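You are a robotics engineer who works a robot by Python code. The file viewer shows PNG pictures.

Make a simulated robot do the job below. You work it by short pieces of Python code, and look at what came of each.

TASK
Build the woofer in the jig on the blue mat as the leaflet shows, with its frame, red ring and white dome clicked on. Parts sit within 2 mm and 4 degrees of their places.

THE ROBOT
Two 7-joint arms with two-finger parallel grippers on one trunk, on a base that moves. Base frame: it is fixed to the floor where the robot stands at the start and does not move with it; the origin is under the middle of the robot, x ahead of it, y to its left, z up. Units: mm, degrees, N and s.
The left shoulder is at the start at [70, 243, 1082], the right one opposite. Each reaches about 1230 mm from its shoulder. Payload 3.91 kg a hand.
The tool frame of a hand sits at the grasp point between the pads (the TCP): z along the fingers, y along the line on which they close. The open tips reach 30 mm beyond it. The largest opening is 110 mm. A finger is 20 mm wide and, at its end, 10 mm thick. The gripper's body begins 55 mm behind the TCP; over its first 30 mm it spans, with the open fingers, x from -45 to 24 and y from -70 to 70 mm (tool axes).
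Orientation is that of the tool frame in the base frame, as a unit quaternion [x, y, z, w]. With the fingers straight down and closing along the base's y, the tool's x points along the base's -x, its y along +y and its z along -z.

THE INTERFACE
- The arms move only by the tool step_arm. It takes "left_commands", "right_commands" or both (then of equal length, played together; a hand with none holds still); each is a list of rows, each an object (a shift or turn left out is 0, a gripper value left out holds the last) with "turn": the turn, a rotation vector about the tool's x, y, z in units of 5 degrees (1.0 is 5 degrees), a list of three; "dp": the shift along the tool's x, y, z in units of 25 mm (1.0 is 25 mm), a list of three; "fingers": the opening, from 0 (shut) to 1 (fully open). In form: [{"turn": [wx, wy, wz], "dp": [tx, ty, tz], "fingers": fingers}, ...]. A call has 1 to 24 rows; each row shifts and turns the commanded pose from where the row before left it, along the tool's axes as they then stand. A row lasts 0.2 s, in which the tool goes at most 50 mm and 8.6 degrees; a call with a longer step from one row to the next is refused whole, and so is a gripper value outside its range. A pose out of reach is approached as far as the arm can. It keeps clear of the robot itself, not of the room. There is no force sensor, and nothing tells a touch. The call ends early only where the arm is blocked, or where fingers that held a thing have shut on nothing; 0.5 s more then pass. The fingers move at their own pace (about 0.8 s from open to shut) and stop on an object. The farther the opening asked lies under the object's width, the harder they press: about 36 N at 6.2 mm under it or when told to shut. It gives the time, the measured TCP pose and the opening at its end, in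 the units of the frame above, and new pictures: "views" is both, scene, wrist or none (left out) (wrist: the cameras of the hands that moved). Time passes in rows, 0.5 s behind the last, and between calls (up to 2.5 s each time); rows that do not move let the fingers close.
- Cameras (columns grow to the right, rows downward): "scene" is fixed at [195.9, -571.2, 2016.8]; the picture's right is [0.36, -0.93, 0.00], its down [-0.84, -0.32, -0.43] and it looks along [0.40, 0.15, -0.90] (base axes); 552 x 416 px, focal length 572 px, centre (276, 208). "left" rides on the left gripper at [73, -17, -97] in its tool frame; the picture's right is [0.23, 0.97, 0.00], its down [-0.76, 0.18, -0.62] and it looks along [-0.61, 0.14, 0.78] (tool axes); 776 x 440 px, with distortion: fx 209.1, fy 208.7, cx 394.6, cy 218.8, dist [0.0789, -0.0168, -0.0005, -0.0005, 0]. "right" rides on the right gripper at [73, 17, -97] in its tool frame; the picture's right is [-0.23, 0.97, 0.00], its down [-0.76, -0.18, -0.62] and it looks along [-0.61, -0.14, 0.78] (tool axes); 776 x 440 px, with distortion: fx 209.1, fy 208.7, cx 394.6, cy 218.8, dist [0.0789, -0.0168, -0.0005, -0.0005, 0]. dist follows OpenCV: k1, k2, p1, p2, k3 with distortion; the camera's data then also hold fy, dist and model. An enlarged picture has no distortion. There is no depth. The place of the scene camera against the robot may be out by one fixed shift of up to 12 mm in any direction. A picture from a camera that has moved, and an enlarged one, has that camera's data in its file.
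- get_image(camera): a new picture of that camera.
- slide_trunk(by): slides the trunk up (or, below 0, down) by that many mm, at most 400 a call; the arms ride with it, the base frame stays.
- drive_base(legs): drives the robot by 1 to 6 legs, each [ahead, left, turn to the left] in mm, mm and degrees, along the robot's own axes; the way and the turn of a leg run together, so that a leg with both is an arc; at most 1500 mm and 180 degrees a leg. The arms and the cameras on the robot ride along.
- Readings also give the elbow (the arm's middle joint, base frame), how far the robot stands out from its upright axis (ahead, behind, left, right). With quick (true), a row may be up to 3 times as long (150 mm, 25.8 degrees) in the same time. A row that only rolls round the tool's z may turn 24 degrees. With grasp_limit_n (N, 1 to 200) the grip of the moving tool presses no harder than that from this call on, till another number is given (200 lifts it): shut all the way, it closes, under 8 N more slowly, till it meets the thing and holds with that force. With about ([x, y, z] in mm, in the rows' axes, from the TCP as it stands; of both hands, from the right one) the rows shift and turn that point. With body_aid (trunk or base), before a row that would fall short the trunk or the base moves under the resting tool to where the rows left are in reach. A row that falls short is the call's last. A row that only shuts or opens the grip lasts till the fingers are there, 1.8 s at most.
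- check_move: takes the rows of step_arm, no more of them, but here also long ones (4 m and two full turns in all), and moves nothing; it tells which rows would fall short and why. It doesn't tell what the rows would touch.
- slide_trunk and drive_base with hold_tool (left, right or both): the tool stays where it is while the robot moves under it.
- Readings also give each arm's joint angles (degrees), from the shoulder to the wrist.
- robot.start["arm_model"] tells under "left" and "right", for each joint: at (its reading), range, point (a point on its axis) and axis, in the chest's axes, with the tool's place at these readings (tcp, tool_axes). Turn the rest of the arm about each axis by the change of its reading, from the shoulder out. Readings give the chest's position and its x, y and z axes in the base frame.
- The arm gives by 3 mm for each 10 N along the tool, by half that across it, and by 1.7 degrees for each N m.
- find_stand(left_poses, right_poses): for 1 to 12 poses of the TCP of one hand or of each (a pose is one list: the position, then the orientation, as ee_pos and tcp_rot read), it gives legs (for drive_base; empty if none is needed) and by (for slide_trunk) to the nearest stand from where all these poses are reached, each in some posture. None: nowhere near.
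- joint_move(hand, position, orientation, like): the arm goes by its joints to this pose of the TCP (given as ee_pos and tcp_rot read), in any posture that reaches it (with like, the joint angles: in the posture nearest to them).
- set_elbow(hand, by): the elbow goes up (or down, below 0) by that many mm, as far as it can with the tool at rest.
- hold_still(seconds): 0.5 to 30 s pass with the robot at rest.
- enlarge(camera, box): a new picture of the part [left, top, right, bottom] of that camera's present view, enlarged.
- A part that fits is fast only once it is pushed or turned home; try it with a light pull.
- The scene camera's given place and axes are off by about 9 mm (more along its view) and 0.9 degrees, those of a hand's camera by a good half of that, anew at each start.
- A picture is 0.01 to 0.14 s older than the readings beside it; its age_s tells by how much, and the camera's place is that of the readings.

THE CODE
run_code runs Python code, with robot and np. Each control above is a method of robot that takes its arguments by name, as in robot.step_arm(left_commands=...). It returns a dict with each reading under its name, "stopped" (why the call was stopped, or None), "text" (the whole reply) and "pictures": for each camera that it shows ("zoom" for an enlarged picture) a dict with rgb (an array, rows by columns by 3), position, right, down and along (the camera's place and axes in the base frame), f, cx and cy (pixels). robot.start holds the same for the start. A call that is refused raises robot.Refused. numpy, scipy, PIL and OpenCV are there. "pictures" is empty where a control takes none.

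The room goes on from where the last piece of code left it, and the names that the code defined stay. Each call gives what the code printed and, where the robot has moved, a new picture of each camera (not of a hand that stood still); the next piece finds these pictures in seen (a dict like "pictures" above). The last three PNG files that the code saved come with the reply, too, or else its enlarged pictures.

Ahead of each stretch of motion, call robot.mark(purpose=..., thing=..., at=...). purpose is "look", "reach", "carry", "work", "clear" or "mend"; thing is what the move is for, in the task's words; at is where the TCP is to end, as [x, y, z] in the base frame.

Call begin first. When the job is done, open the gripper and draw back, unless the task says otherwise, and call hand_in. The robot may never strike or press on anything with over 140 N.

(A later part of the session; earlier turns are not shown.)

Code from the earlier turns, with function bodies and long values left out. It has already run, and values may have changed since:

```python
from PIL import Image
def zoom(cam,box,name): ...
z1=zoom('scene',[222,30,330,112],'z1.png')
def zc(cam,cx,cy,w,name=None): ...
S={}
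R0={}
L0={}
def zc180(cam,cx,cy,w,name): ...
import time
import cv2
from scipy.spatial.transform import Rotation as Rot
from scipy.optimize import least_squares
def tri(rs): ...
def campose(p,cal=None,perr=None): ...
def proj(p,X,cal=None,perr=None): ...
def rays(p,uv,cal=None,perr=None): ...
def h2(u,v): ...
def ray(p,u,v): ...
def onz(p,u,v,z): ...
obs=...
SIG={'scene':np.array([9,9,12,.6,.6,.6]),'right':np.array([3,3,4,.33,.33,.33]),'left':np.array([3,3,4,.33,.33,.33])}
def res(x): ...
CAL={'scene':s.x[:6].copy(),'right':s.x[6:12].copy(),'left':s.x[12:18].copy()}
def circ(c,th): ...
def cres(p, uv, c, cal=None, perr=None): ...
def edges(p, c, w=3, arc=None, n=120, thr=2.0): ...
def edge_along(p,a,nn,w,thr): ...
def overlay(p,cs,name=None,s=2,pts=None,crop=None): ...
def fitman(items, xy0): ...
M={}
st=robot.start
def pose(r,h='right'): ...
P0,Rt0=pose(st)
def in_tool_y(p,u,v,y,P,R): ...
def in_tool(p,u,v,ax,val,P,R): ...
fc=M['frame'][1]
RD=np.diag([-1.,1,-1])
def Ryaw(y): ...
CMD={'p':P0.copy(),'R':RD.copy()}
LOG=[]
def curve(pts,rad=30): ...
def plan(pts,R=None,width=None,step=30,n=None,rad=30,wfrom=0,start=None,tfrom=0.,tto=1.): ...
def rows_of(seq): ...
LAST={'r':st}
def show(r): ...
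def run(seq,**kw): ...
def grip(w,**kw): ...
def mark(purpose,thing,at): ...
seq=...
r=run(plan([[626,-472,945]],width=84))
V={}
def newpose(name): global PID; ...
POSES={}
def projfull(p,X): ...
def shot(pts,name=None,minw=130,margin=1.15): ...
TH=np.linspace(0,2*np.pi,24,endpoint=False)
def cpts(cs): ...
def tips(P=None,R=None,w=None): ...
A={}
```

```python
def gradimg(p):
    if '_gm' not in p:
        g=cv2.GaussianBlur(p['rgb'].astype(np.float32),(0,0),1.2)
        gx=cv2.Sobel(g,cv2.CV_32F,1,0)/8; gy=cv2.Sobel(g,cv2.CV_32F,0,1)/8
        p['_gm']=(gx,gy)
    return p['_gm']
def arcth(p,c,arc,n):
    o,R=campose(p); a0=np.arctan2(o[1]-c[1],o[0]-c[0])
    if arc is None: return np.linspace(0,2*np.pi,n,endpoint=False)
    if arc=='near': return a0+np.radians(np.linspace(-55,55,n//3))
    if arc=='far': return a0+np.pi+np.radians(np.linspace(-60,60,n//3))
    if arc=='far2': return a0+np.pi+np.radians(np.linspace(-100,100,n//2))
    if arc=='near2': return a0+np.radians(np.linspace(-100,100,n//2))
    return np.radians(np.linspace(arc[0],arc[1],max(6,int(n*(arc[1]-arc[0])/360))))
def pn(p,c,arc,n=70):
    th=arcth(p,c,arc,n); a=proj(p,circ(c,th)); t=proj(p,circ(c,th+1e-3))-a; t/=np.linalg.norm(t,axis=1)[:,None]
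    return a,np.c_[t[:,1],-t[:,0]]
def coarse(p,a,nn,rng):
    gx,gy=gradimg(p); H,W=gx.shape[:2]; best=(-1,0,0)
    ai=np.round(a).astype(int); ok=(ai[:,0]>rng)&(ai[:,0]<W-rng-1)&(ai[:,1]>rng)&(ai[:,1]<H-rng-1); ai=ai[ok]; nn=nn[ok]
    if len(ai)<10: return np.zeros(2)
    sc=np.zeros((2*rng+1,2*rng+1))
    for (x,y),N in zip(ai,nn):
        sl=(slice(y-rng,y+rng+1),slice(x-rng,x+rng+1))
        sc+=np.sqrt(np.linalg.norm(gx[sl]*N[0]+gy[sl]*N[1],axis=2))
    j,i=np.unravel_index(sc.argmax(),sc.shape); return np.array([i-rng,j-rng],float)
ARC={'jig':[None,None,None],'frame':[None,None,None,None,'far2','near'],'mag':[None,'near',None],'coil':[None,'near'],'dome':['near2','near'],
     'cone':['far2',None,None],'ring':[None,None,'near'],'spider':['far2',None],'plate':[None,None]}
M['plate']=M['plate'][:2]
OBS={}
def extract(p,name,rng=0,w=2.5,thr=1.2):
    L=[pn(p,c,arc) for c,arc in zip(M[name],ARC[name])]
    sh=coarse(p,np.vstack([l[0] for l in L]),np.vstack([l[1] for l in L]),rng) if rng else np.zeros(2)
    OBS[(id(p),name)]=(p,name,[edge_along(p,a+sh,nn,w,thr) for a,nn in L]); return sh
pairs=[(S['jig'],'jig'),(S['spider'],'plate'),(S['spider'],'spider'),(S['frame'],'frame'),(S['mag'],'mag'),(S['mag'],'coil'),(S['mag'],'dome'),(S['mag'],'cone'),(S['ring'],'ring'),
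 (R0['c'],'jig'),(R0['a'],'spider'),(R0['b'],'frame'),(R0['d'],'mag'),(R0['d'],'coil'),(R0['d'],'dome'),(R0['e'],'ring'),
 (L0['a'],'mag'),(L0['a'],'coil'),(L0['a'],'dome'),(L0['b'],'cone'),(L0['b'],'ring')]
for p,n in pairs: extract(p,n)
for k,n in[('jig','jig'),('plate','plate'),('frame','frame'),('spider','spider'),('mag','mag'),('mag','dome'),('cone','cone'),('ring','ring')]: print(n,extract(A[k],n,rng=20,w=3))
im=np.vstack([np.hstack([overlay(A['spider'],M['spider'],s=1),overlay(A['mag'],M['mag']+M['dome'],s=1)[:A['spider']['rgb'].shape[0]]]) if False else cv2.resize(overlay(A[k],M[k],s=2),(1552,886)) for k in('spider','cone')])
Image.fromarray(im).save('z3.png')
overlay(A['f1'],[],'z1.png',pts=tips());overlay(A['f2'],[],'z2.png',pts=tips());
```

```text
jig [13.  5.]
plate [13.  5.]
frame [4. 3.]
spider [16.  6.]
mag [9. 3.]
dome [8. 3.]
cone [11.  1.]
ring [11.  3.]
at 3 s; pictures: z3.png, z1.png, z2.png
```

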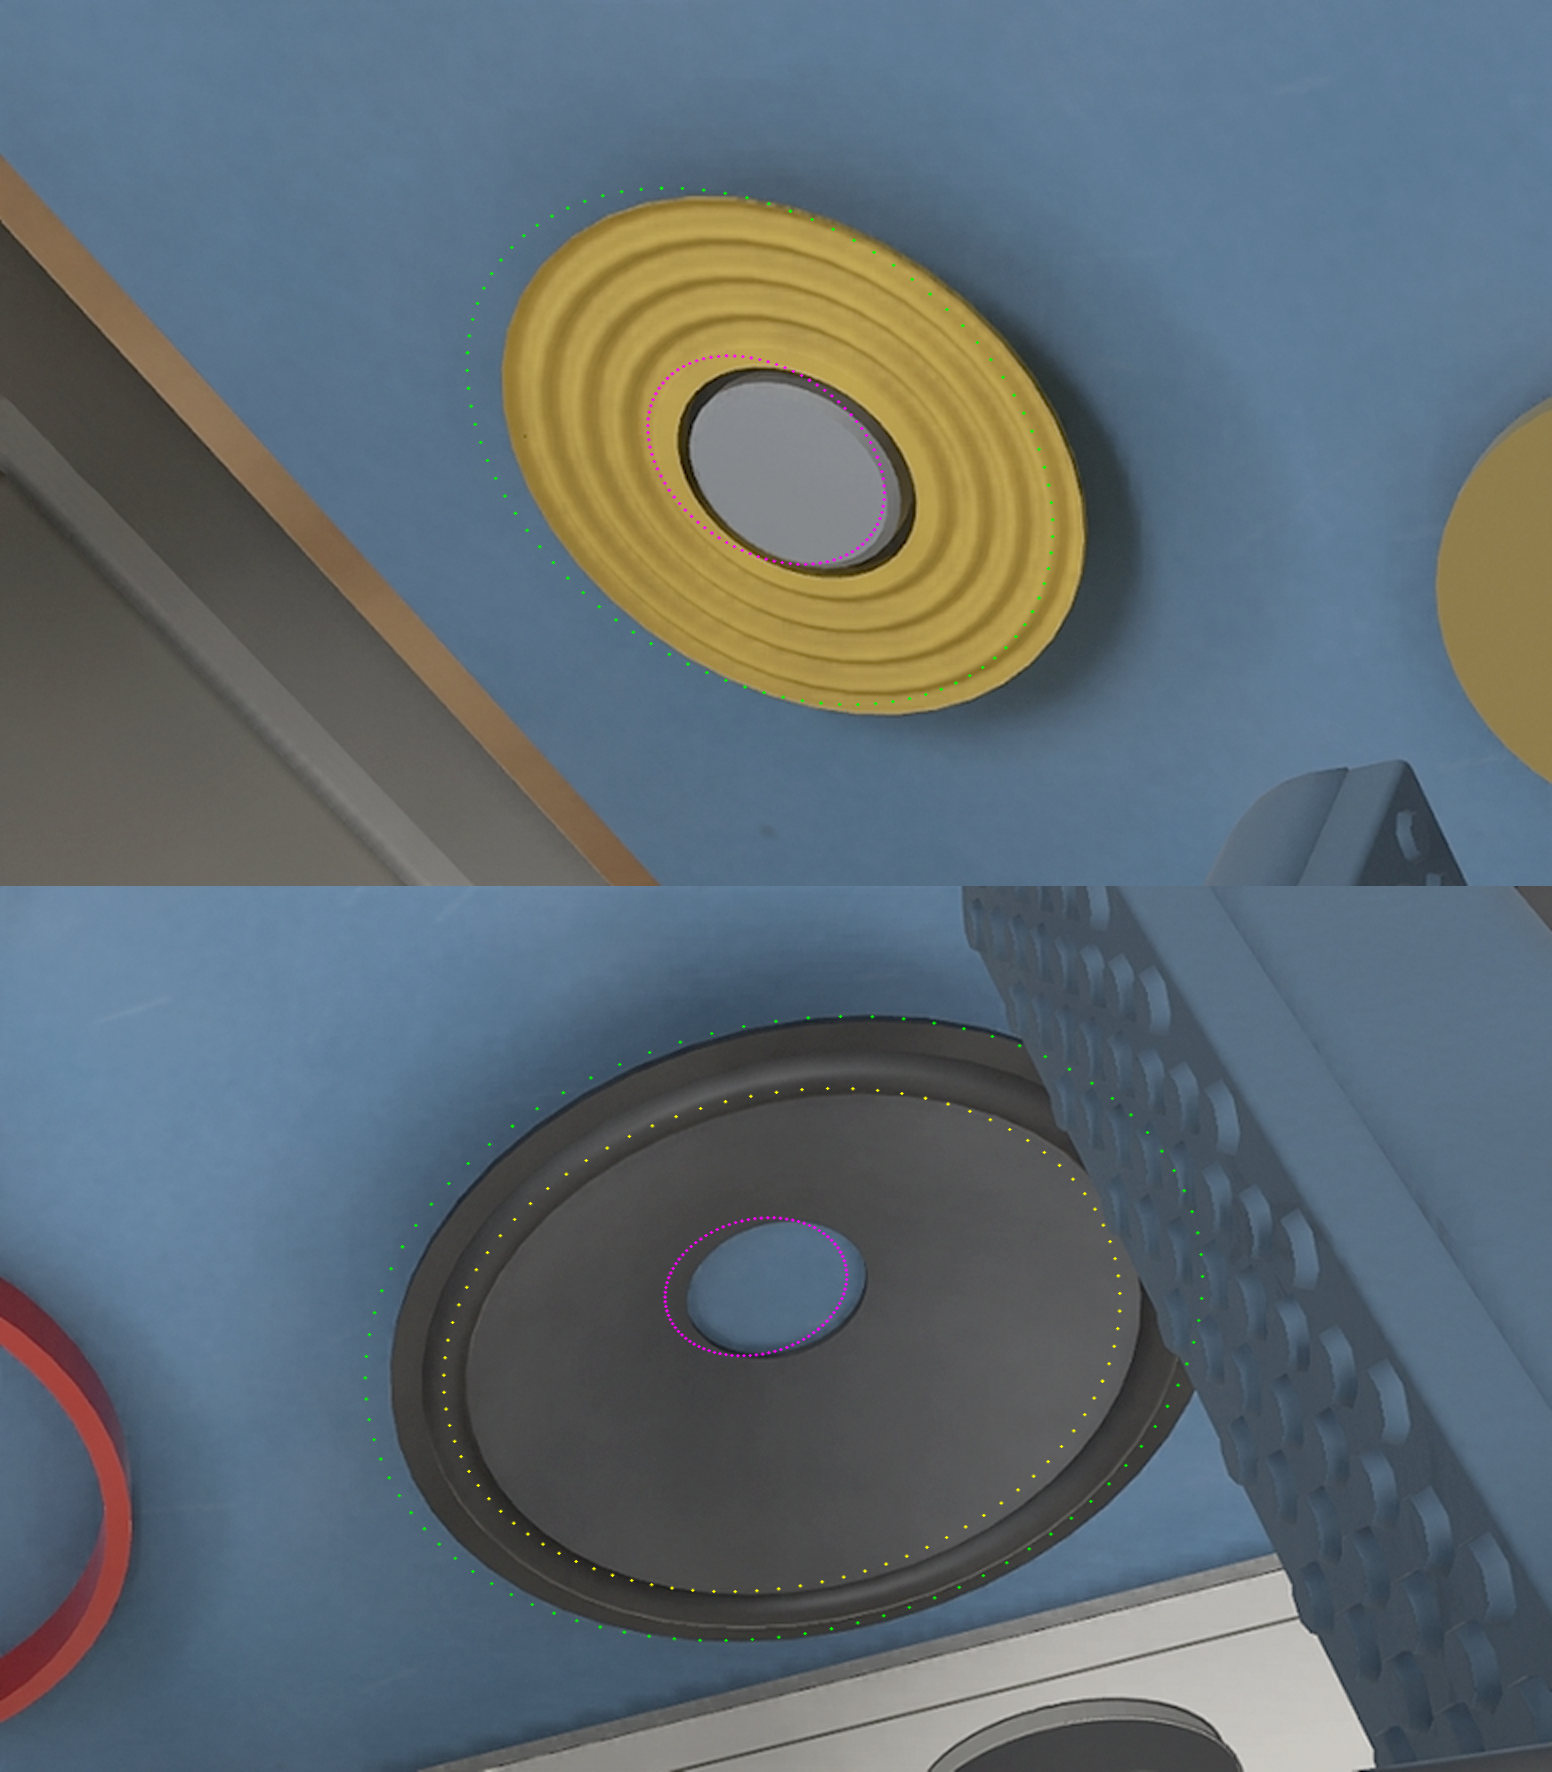

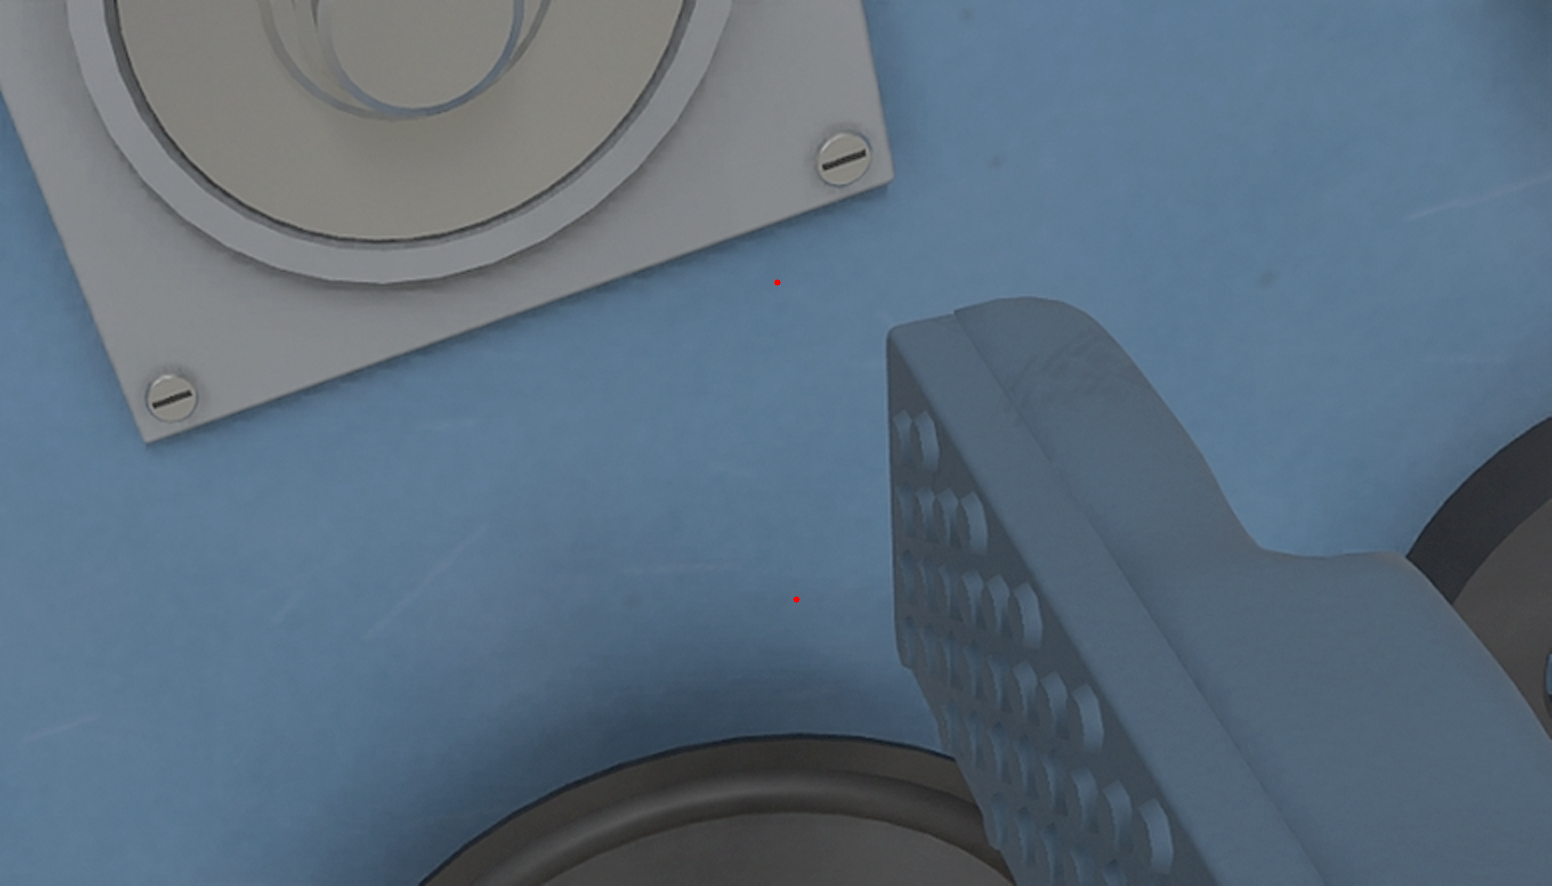

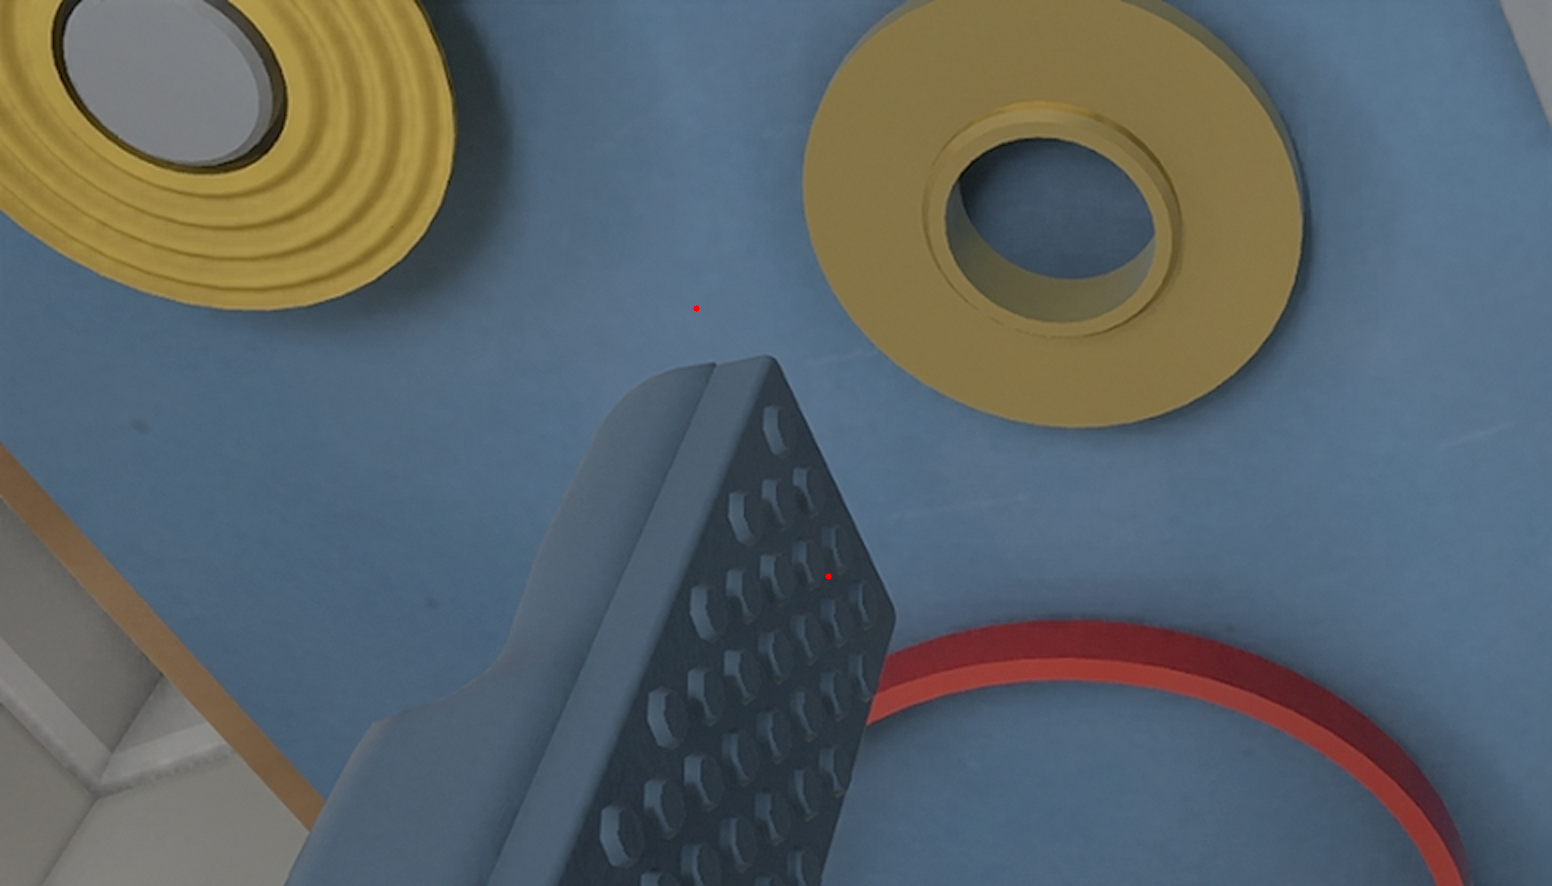

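```python
from scipy.sparse import lil_matrix
campose(A['jig'])
def ortho(R):
    U,_,Vt=np.linalg.svd(R); return U@Vt
PL,RL=pose(st,'left'); campose(L0['a'])
MR=ortho(Rt0.T@R0['a']['_R']+POSES['A']['Rm'].T@A['jig']['_R']+np.diag([1,-1,1])@(RL.T@L0['a']['_R'])@np.diag([-1,1,1]))
MOUNT={'right':(np.array([72.8,17.1,-96.8]),MR),'left':(np.array([72.8,-17.1,-96.8]),np.diag([1,-1,1])@MR@np.diag([-1,1,1]))}
def toolview(p):
    t,R=MOUNT[p['cam']]
    q={k:p[k] for k in('rgb','f','cx','cy','cam')}; q.update(position=t,_R=R,pid=None); return q
FOBS=[]
def addf(p,w,side,near=None,far=None):
    for sx,uv in((1,near),(-1,far)):
        if uv is not None: FOBS.append((toolview(p),w,side,sx,h2(*uv)))
addf(A['f1'],84,1,(887,328),(896,659));addf(A['f2'],84,-1,(773,353),(898,617))
addf(R0['a'],109.9,1,(655,124),(646,384));addf(R0['f2'],109.9,-1,(1013,109),(1151,366))
addf(L0['f1'],109.9,-1,(1056,173),(1064,511));addf(L0['f2'],109.9,1,(539,143),(390,406))
FP=np.array([1.,10.]); ZM=np.array([785.2])
PERR={'right0':np.zeros(6),'left0':np.zeros(6),'A':np.zeros(6)}
for p in R0.values(): p['tcp']=P0
for p in L0.values(): p['tcp']=PL
obs['leaf4']=(None,[(z1,94,56),(R0['g'],1312,765)])
obs['s_nr'][1].append((A['jig'],353,253)); obs['s_fl'][1].append((A['jig'],1203,654)); obs['s_nl'][1].append((A['frame'],93,373))
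obs['s_fr']=('scr',[(S['jig'],556,285),(A['jig'],596,867)])
obs['spot2'][1].append((A['f2'],433,604));obs['spot3'][1].append((A['f2'],140,426));obs['spot4'][1].append((A['f1'],1267,279))
PTS={n:tri([ray(*o) for o in obs[n][1]])[0] for n in obs if n[0:2] in('s_','le') or n.startswith('spot')}
ONMAT=[('mag',1),('coil',1),('ring',2)]
PSIG=np.array([.6,.6,.6,.1,.1,.1])
def ba(verbose=True):
    blocks=[(CAL,k) for k in CAL]+[(PERR,k) for k in PERR]+[(PTS,k) for k in PTS]
    mn=[n for n in M if any(o[1]==n for o in OBS.values())]
    x0=np.concatenate([d[k] for d,k in blocks]+[FP,ZM]+[np.r_[M[n][0][:2],np.ravel([c[2:] for c in M[n]])] for n in mn])
    def unpack(x):
        i=0; cal={};perr={};pts={};m={}
        for k in CAL: cal[k]=x[i:i+6];i+=6
        for k in PERR: perr[k]=x[i:i+6];i+=6
        for k in PTS: pts[k]=x[i:i+3];i+=3
        fp=x[i:i+2];zm=x[i+2:i+3];i+=3
        for n in mn:
            L=len(M[n]); m[n]=[np.r_[x[i:i+2],x[i+2+2*j:i+4+2*j]] for j in range(L)]; i+=2+2*L
        return cal,perr,pts,fp,zm,m
    def rob(e): return np.sign(e)*np.sqrt(np.log1p(e*e))
    def f(x):
        cal,perr,pts,fp,zm,m=unpack(x)
        r=[cal[k]/SIG[k] for k in cal]+[perr[k]/PSIG for k in perr]+[(fp-[1,10])/[1,.3],(x-x0)*0.01]
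        for p,w,sy,sx,uv in FOBS: r.append((proj(p,[sx*fp[1],sy*(w/2+fp[0]),30],cal,{})[0]-uv)/1.2)
        for n in pts:
            for p,u,v in obs[n][1]: r.append(rob((proj(p,pts[n],cal,perr)[0]-h2(u,v))/0.8))
            if obs[n][0]=='mat': r.append((pts[n][2]-zm)/.1)
        for n,j in ONMAT: r.append((m[n][j][2]-zm)/.3)
        for p,n,es in OBS.values():
            for c,uv in zip(m[n],es):
                if len(uv): r.append(rob(cres(p,uv,c,cal,perr)/0.5)*0.35)
        return np.concatenate(r)
    s=least_squares(f,x0,max_nfev=12,x_scale='jac')
    cal,perr,pts,fp,zm,m=unpack(s.x); CAL.update(cal);PERR.update(perr);PTS.update(pts);FP[:]=fp;ZM[:]=zm;M.update(m)
    if verbose:
        sd=unpack(np.sqrt(np.diag(np.linalg.inv(s.jac.T@s.jac))))
        print('cost',s.cost,len(s.fun),'FP',FP,'ZM',ZM,sd[4]);print(CAL,sd[0]['right']);print(PERR)
        for n in mn: print(n,M[n][0][:2],' '.join('(%.2f r%.2f)'%(c[2]-ZM[0],c[3]) for c in M[n]))
t=time.time();ba(False)
for p,n,_ in list(OBS.values()): extract(p,n,w=2.25)
ba();print(time.time()-t)
```

```text
cost 113.74574192042556 4598 FP [0.77 9.86] ZM [778.12] [1.11]
{'scene': array([ 6.75,  4.07, -4.18, -0.27,  0.38,  0.18]), 'right': array([-4.44, -3.09,  1.9 ,  0.08,  0.33, -0.08]), 'left': array([ 0.2 , -1.45,  5.84,  0.15,  0.3 , -0.18])} [0.23 0.24 0.95 0.08 0.08 0.05]
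{'right0': array([ 0.51, -0.2 ,  0.53,  0.03, -0.08, -0.02]), 'left0': array([-0.09,  0.06, -0.38,  0.03,  0.03, -0.  ]), 'A': array([-0.41,  0.18, -0.15,  0.12,  0.05, -0.07])}
frame [ 613.96 -281.87] (39.11 r56.69) (33.10 r45.07) (3.00 r14.96) (11.04 r24.99) (14.97 r33.14) (31.00 r56.66)
mag [ 743.09 -307.85] (11.94 r29.62) (-0.07 r29.62) (11.14 r15.01)
coil [ 803.44 -312.42] (31.11 r10.96) (0.20 r11.11)
dome [ 772.94 -236.88] (11.97 r15.09) (5.84 r15.05)
cone [ 781.68 -420.86] (16.28 r53.17) (1.25 r11.68) (16.50 r43.11)
ring [ 786.36 -565.95] (8.94 r53.32) (8.93 r49.66) (0.20 r52.86)
spider [ 634.7  -618.76] (12.28 r29.14) (12.49 r11.95)
plate [ 675.22 -534.58] (6.94 r28.11) (9.99 r11.75)
jig [ 634.32 -441.37] (8.53 r33.08) (9.00 r28.12) (25.11 r8.40)
36.414852142333984
at 3 s; pictures: none, as the robot has not moved
```

```python
mc=M['mag'][0]
mark('reach','black magnet ring',[mc[0],mc[1],811])
r=run(plan([[mc[0],mc[1],875],[mc[0],mc[1],838]],width=76,step=26,rad=40))
newpose('B'); PERR['B']=np.zeros(6)
B={}
for k in('mag','coil','dome','cone'):
    B[k]=shot(cpts(M[k])); print(k,extract(B[k],k,rng=12,w=3))
B['f1']=shot(tips()[:2]);B['f2']=shot(tips()[2:])
overlay(B['mag'],M['mag'],'z1.png',pts=tips());overlay(B['dome'],M['dome'],'z2.png');overlay(B['cone'],M['cone'],'z3.png');
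print(POSES['B']['Rm'].T@(B['mag']['position']-POSES['B']['meas']))
```

```text
t 5.9 cmd [ 743.09 -307.85  838.  ] meas-cmd [-2.79  2.25  1.9 ] rot [ 0.    0.11 -0.11] w 76.1 stopped None chest [12.2, -2.2, 1083.1]
mag [-5. -6.]
coil [ -6. -10.]
dome [-11.  -8.]
cone [ 1. -5.]
[ 71.92  17.46 -93.26]
at 6 s; pictures: scene, right, z1.png, z2.png, z3.png
```

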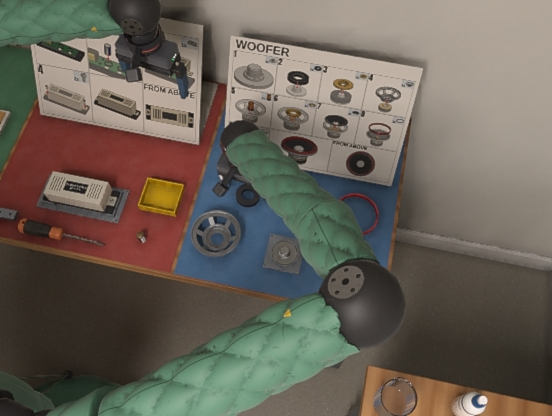

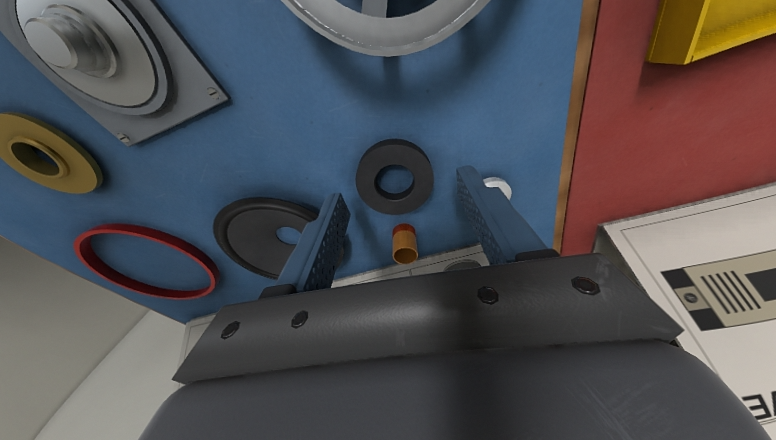

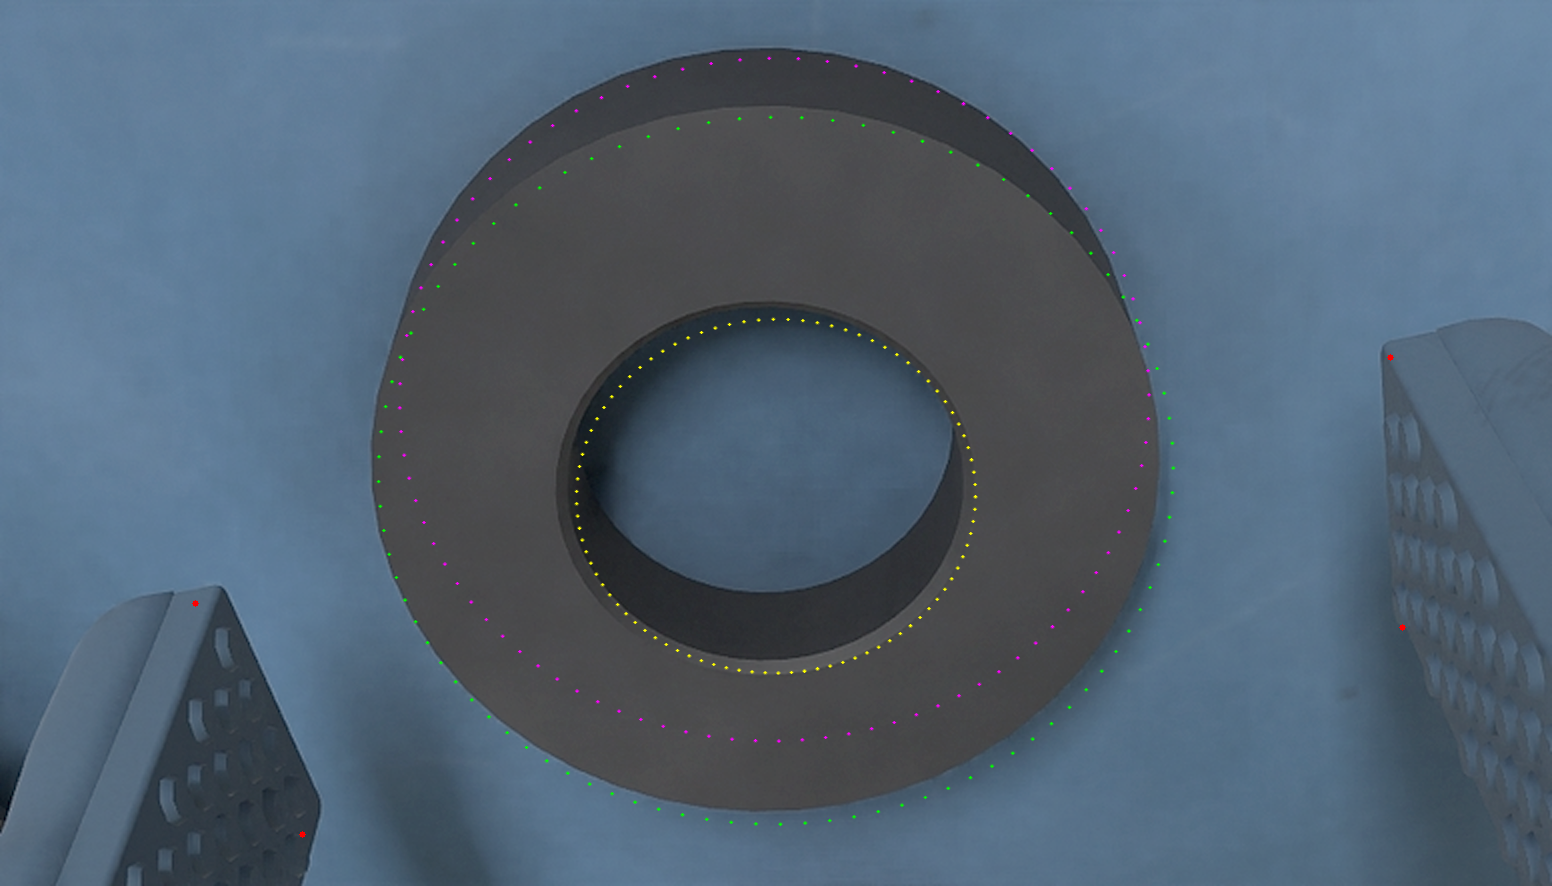

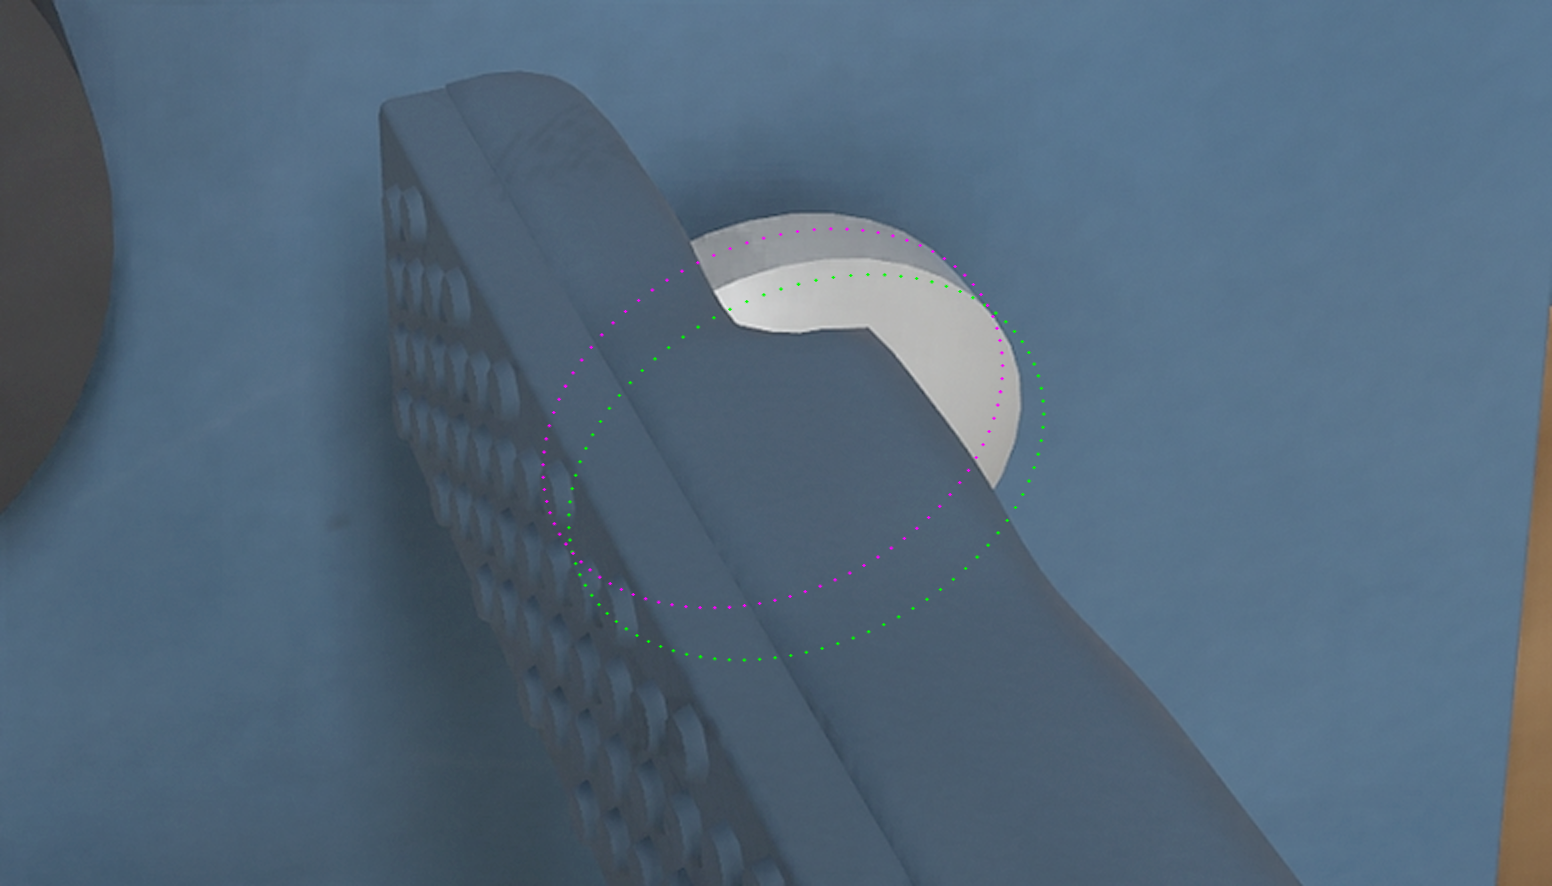

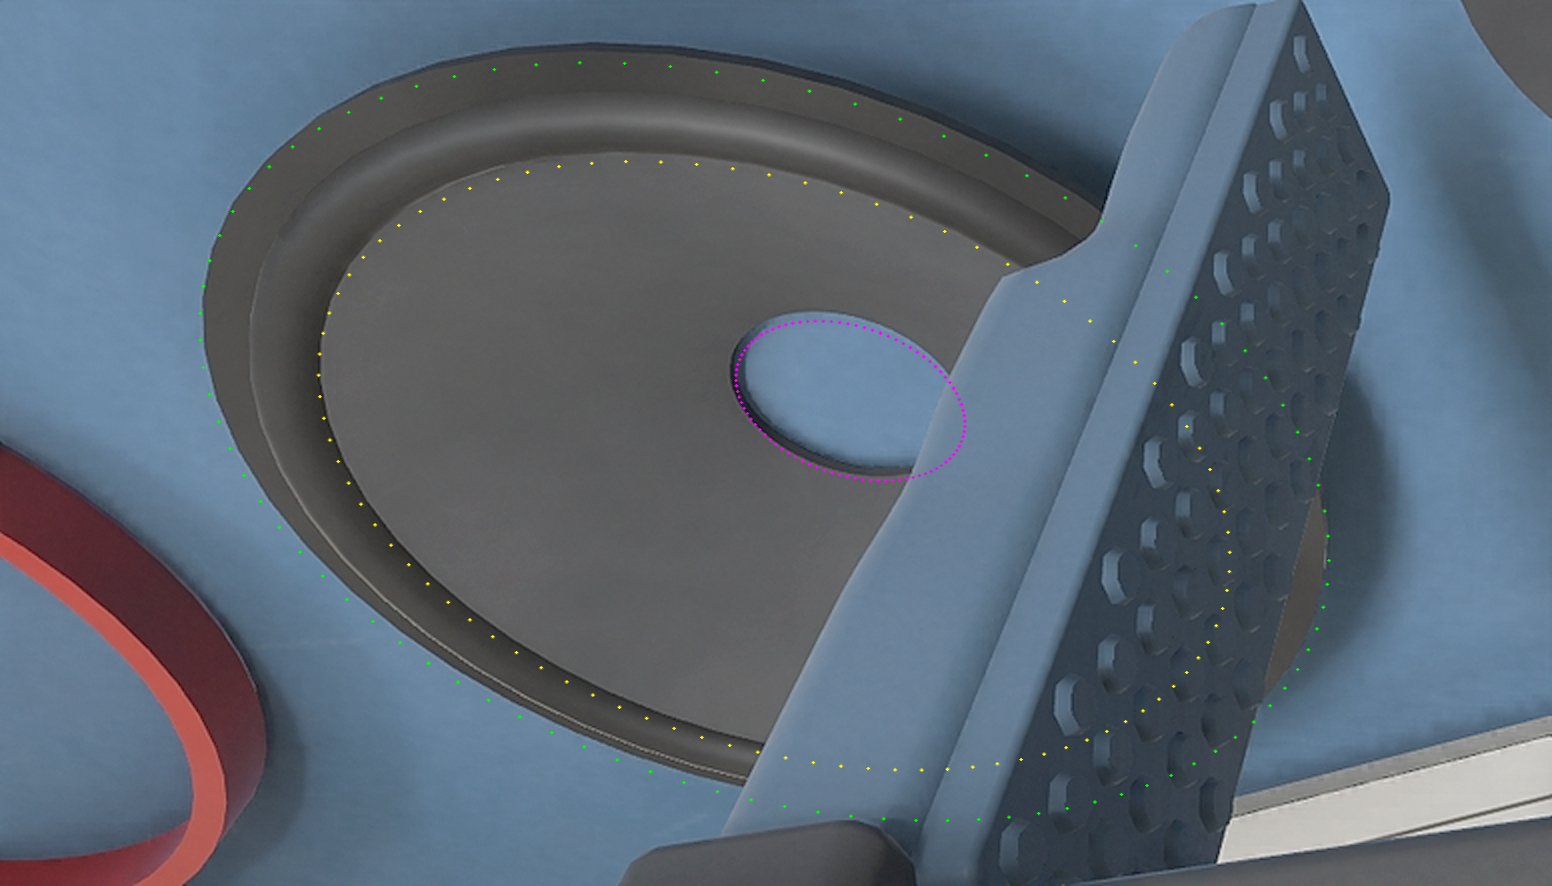

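```python
print(POSES['B']['meas'],POSES['B']['full']['position'],B['mag']['position'],B['f2']['position'],seen['right']['position'])
g=robot.get_image(camera='right'); print(g.keys(),g['pictures']['right']['position'],g['pictures']['right']['along'],B['mag']['along'])
p=shot(cpts(M['mag'])); 
a=cv2.cvtColor(p['rgb'],cv2.COLOR_RGB2GRAY).astype(np.float32); b=cv2.cvtColor(B['mag']['rgb'],cv2.COLOR_RGB2GRAY).astype(np.float32)
print(cv2.phaseCorrelate(a[:,170:680],b[:,170:680]))
r=robot.hold_still(seconds=0.5); show(r); print(r['text'])
g=robot.get_image(camera='right'); print(g['pictures']['right']['position'])
```

```text
[ 740.3 -305.6  839.9] [ 668.6 -288.   933.3] [ 668.6 -288.   933.3] [ 668.6 -288.   933.3] [ 668.6 -288.   933.3]
dict_keys(['stopped', 'text', 'taken', 'pictures']) [ 668.6 -288.   933.3] [ 0.61 -0.14 -0.78] [ 0.61 -0.14 -0.78]
((0.004400704153852075, -0.006069854787540407), 0.935000192258093)
t 6.4 cmd [ 743.09 -307.85  838.  ] meas-cmd [-2.69  1.95  1.8 ] rot [ 0.    0.11 -0.11] w 76.1 stopped None chest [12.2, -2.3, 1083.1]
clock: 6.4
left_ee_pos: [791.2, -99.4, 1078.3]
left_tcp_rot: [0.0, 1.0, 0.001, -0.002]
left_width: 109.9
left_joint angles: [100.7, 16.1, -83.5, 86.4, -80.7, 99.8, -108.3]
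left_elbow: [589.3, 353.6, 1186.3]
right_ee_pos: [740.4, -305.9, 839.8]
right_tcp_rot: [0.001, 1.0, 0.0, -0.001]
right_width: 76.1
right_joint angles: [-56.8, 134.4, 40.0, 109.1, 105.2, -60.1, 49.4]
right_elbow: [417.9, -611.6, 1275.5]
trunk travel left (down, up): [-527.0, 413.0]
robot x, y, heading: [-2.4, -1.3, 0.0]
stands out: [847.0, 270.0, 435.0, 716.0]
chest position: [12.2, -2.3, 1083.1]
chest axes: [[0.9999, 0.0001, -0.0106], [-0.0001, 1.0, 0.0027], [0.0106, -0.0027, 0.9999]]
[ 668.7 -288.3  933.2]
at 6 s; pictures: scene, 056_zoom.png
```

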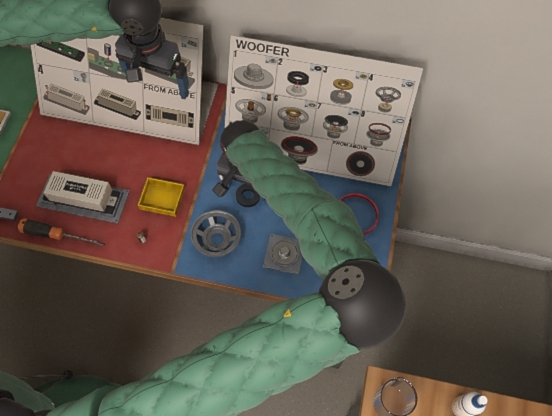

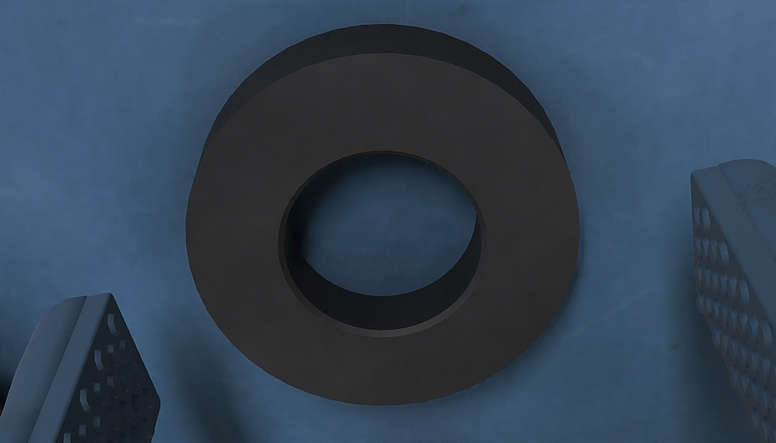

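```python
newpose('B2'); PERR['B2']=np.zeros(6)
B2={}
for k in('mag','coil','ring','plate','jig','cone'):
    B2[k]=shot(cpts(M[k])); print(k,extract(B2[k],k,rng=12,w=3))
for k in list(OBS):
    if OBS[k][0]['pid']=='B': del OBS[k]
del PERR['B']
addf(B['mag'],76.1,1,(1381,344),None);addf(B['mag'],76.1,-1,(222,584),(323,804))
PSIG=np.array([1.,1.,1.,.1,.1,.1])
ba(False)
for p,n,_ in list(OBS.values()): extract(p,n,w=2.25)
ba()
def toolpose(p):
    o,R=campose(p); ot,Rt=campose(toolview(p)); Rw=R@Rt.T; return o-Rw@ot,Rw
def rep(p):
    P,R=toolpose(p); d=POSES[p['pid']]
    print(p['pid'],'vis',P,'vis-cmd',P-d['cmd'],'vis-meas',P-d['meas'],'rot-cmd',np.degrees(Rot.from_matrix(R@d['Rc'].T).as_rotvec())); return P,R
POSES['right0']=dict(cmd=P0,meas=P0,Rc=RD)
for p in(R0['a'],A['jig'],B2['mag']): rep(p)
overlay(B2['jig'],M['jig'],'z1.png');overlay(B2['ring'],M['ring'],'z2.png');overlay(B2['plate'],M['plate'],'z3.png');
```

```text
mag [-6. -5.]
coil [-6. -9.]
ring [ 2. -5.]
plate [ 8. -4.]
jig [ 3. -2.]
cone [ 1. -4.]
cost 130.98593181812893 5475 FP [0.72 9.83] ZM [777.5] [1.07]
{'scene': array([ 6.35,  3.11, -4.26, -0.32,  0.41,  0.15]), 'right': array([-4.41, -3.03,  2.04,  0.1 ,  0.33, -0.09]), 'left': array([ 0.2 , -1.33,  6.  ,  0.21,  0.3 , -0.19])} [0.19 0.2  0.82 0.06 0.07 0.05]
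{'right0': array([ 0.49, -0.57,  0.4 ,  0.03, -0.08, -0.01]), 'left0': array([-0.09,  0.04, -1.03,  0.01,  0.04,  0.03]), 'A': array([-0.5 , -0.  , -0.47,  0.1 ,  0.04, -0.06]), 'B2': array([ 0.12,  0.62,  1.1 ,  0.02,  0.01, -0.01])}
frame [ 613.89 -282.05] (39.17 r56.71) (33.15 r45.08) (3.02 r14.97) (11.07 r25.00) (15.00 r33.15) (31.05 r56.67)
mag [ 743.04 -308.05] (12.00 r29.62) (-0.03 r29.62) (11.19 r15.01)
coil [ 803.38 -312.58] (31.06 r10.97) (0.15 r11.15)
dome [ 772.85 -237.07] (12.01 r15.09) (5.89 r15.06)
cone [ 781.72 -421.07] (16.36 r53.16) (1.24 r11.58) (16.59 r43.10)
ring [ 786.45 -566.22] (8.97 r53.33) (8.97 r49.70) (0.14 r52.81)
spider [ 634.75 -619.1 ] (12.37 r29.16) (12.59 r11.96)
plate [ 675.3  -534.86] (6.99 r28.13) (10.00 r11.78)
jig [ 634.33 -441.6 ] (8.53 r33.10) (9.03 r28.13) (25.11 r8.41)
right0 vis [ 462.03 -707.03 1082.86] vis-cmd [-0.57 -0.73 -0.64] vis-meas [-0.57 -0.73 -0.64] rot-cmd [ 0.01  0.11 -0.11]
A vis [ 625.5  -470.41  946.28] vis-cmd [-0.5   1.59  1.28] vis-meas [-0.2   0.59 -1.02] rot-cmd [ 0.03  0.09 -0.12]
B2 vis [ 741.33 -304.76  837.28] vis-cmd [-1.76  3.09 -0.72] vis-meas [ 0.93  1.14 -2.52] rot-cmd [ 0.11  0.17 -0.12]
at 6 s; pictures: z1.png, z2.png, z3.png
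```

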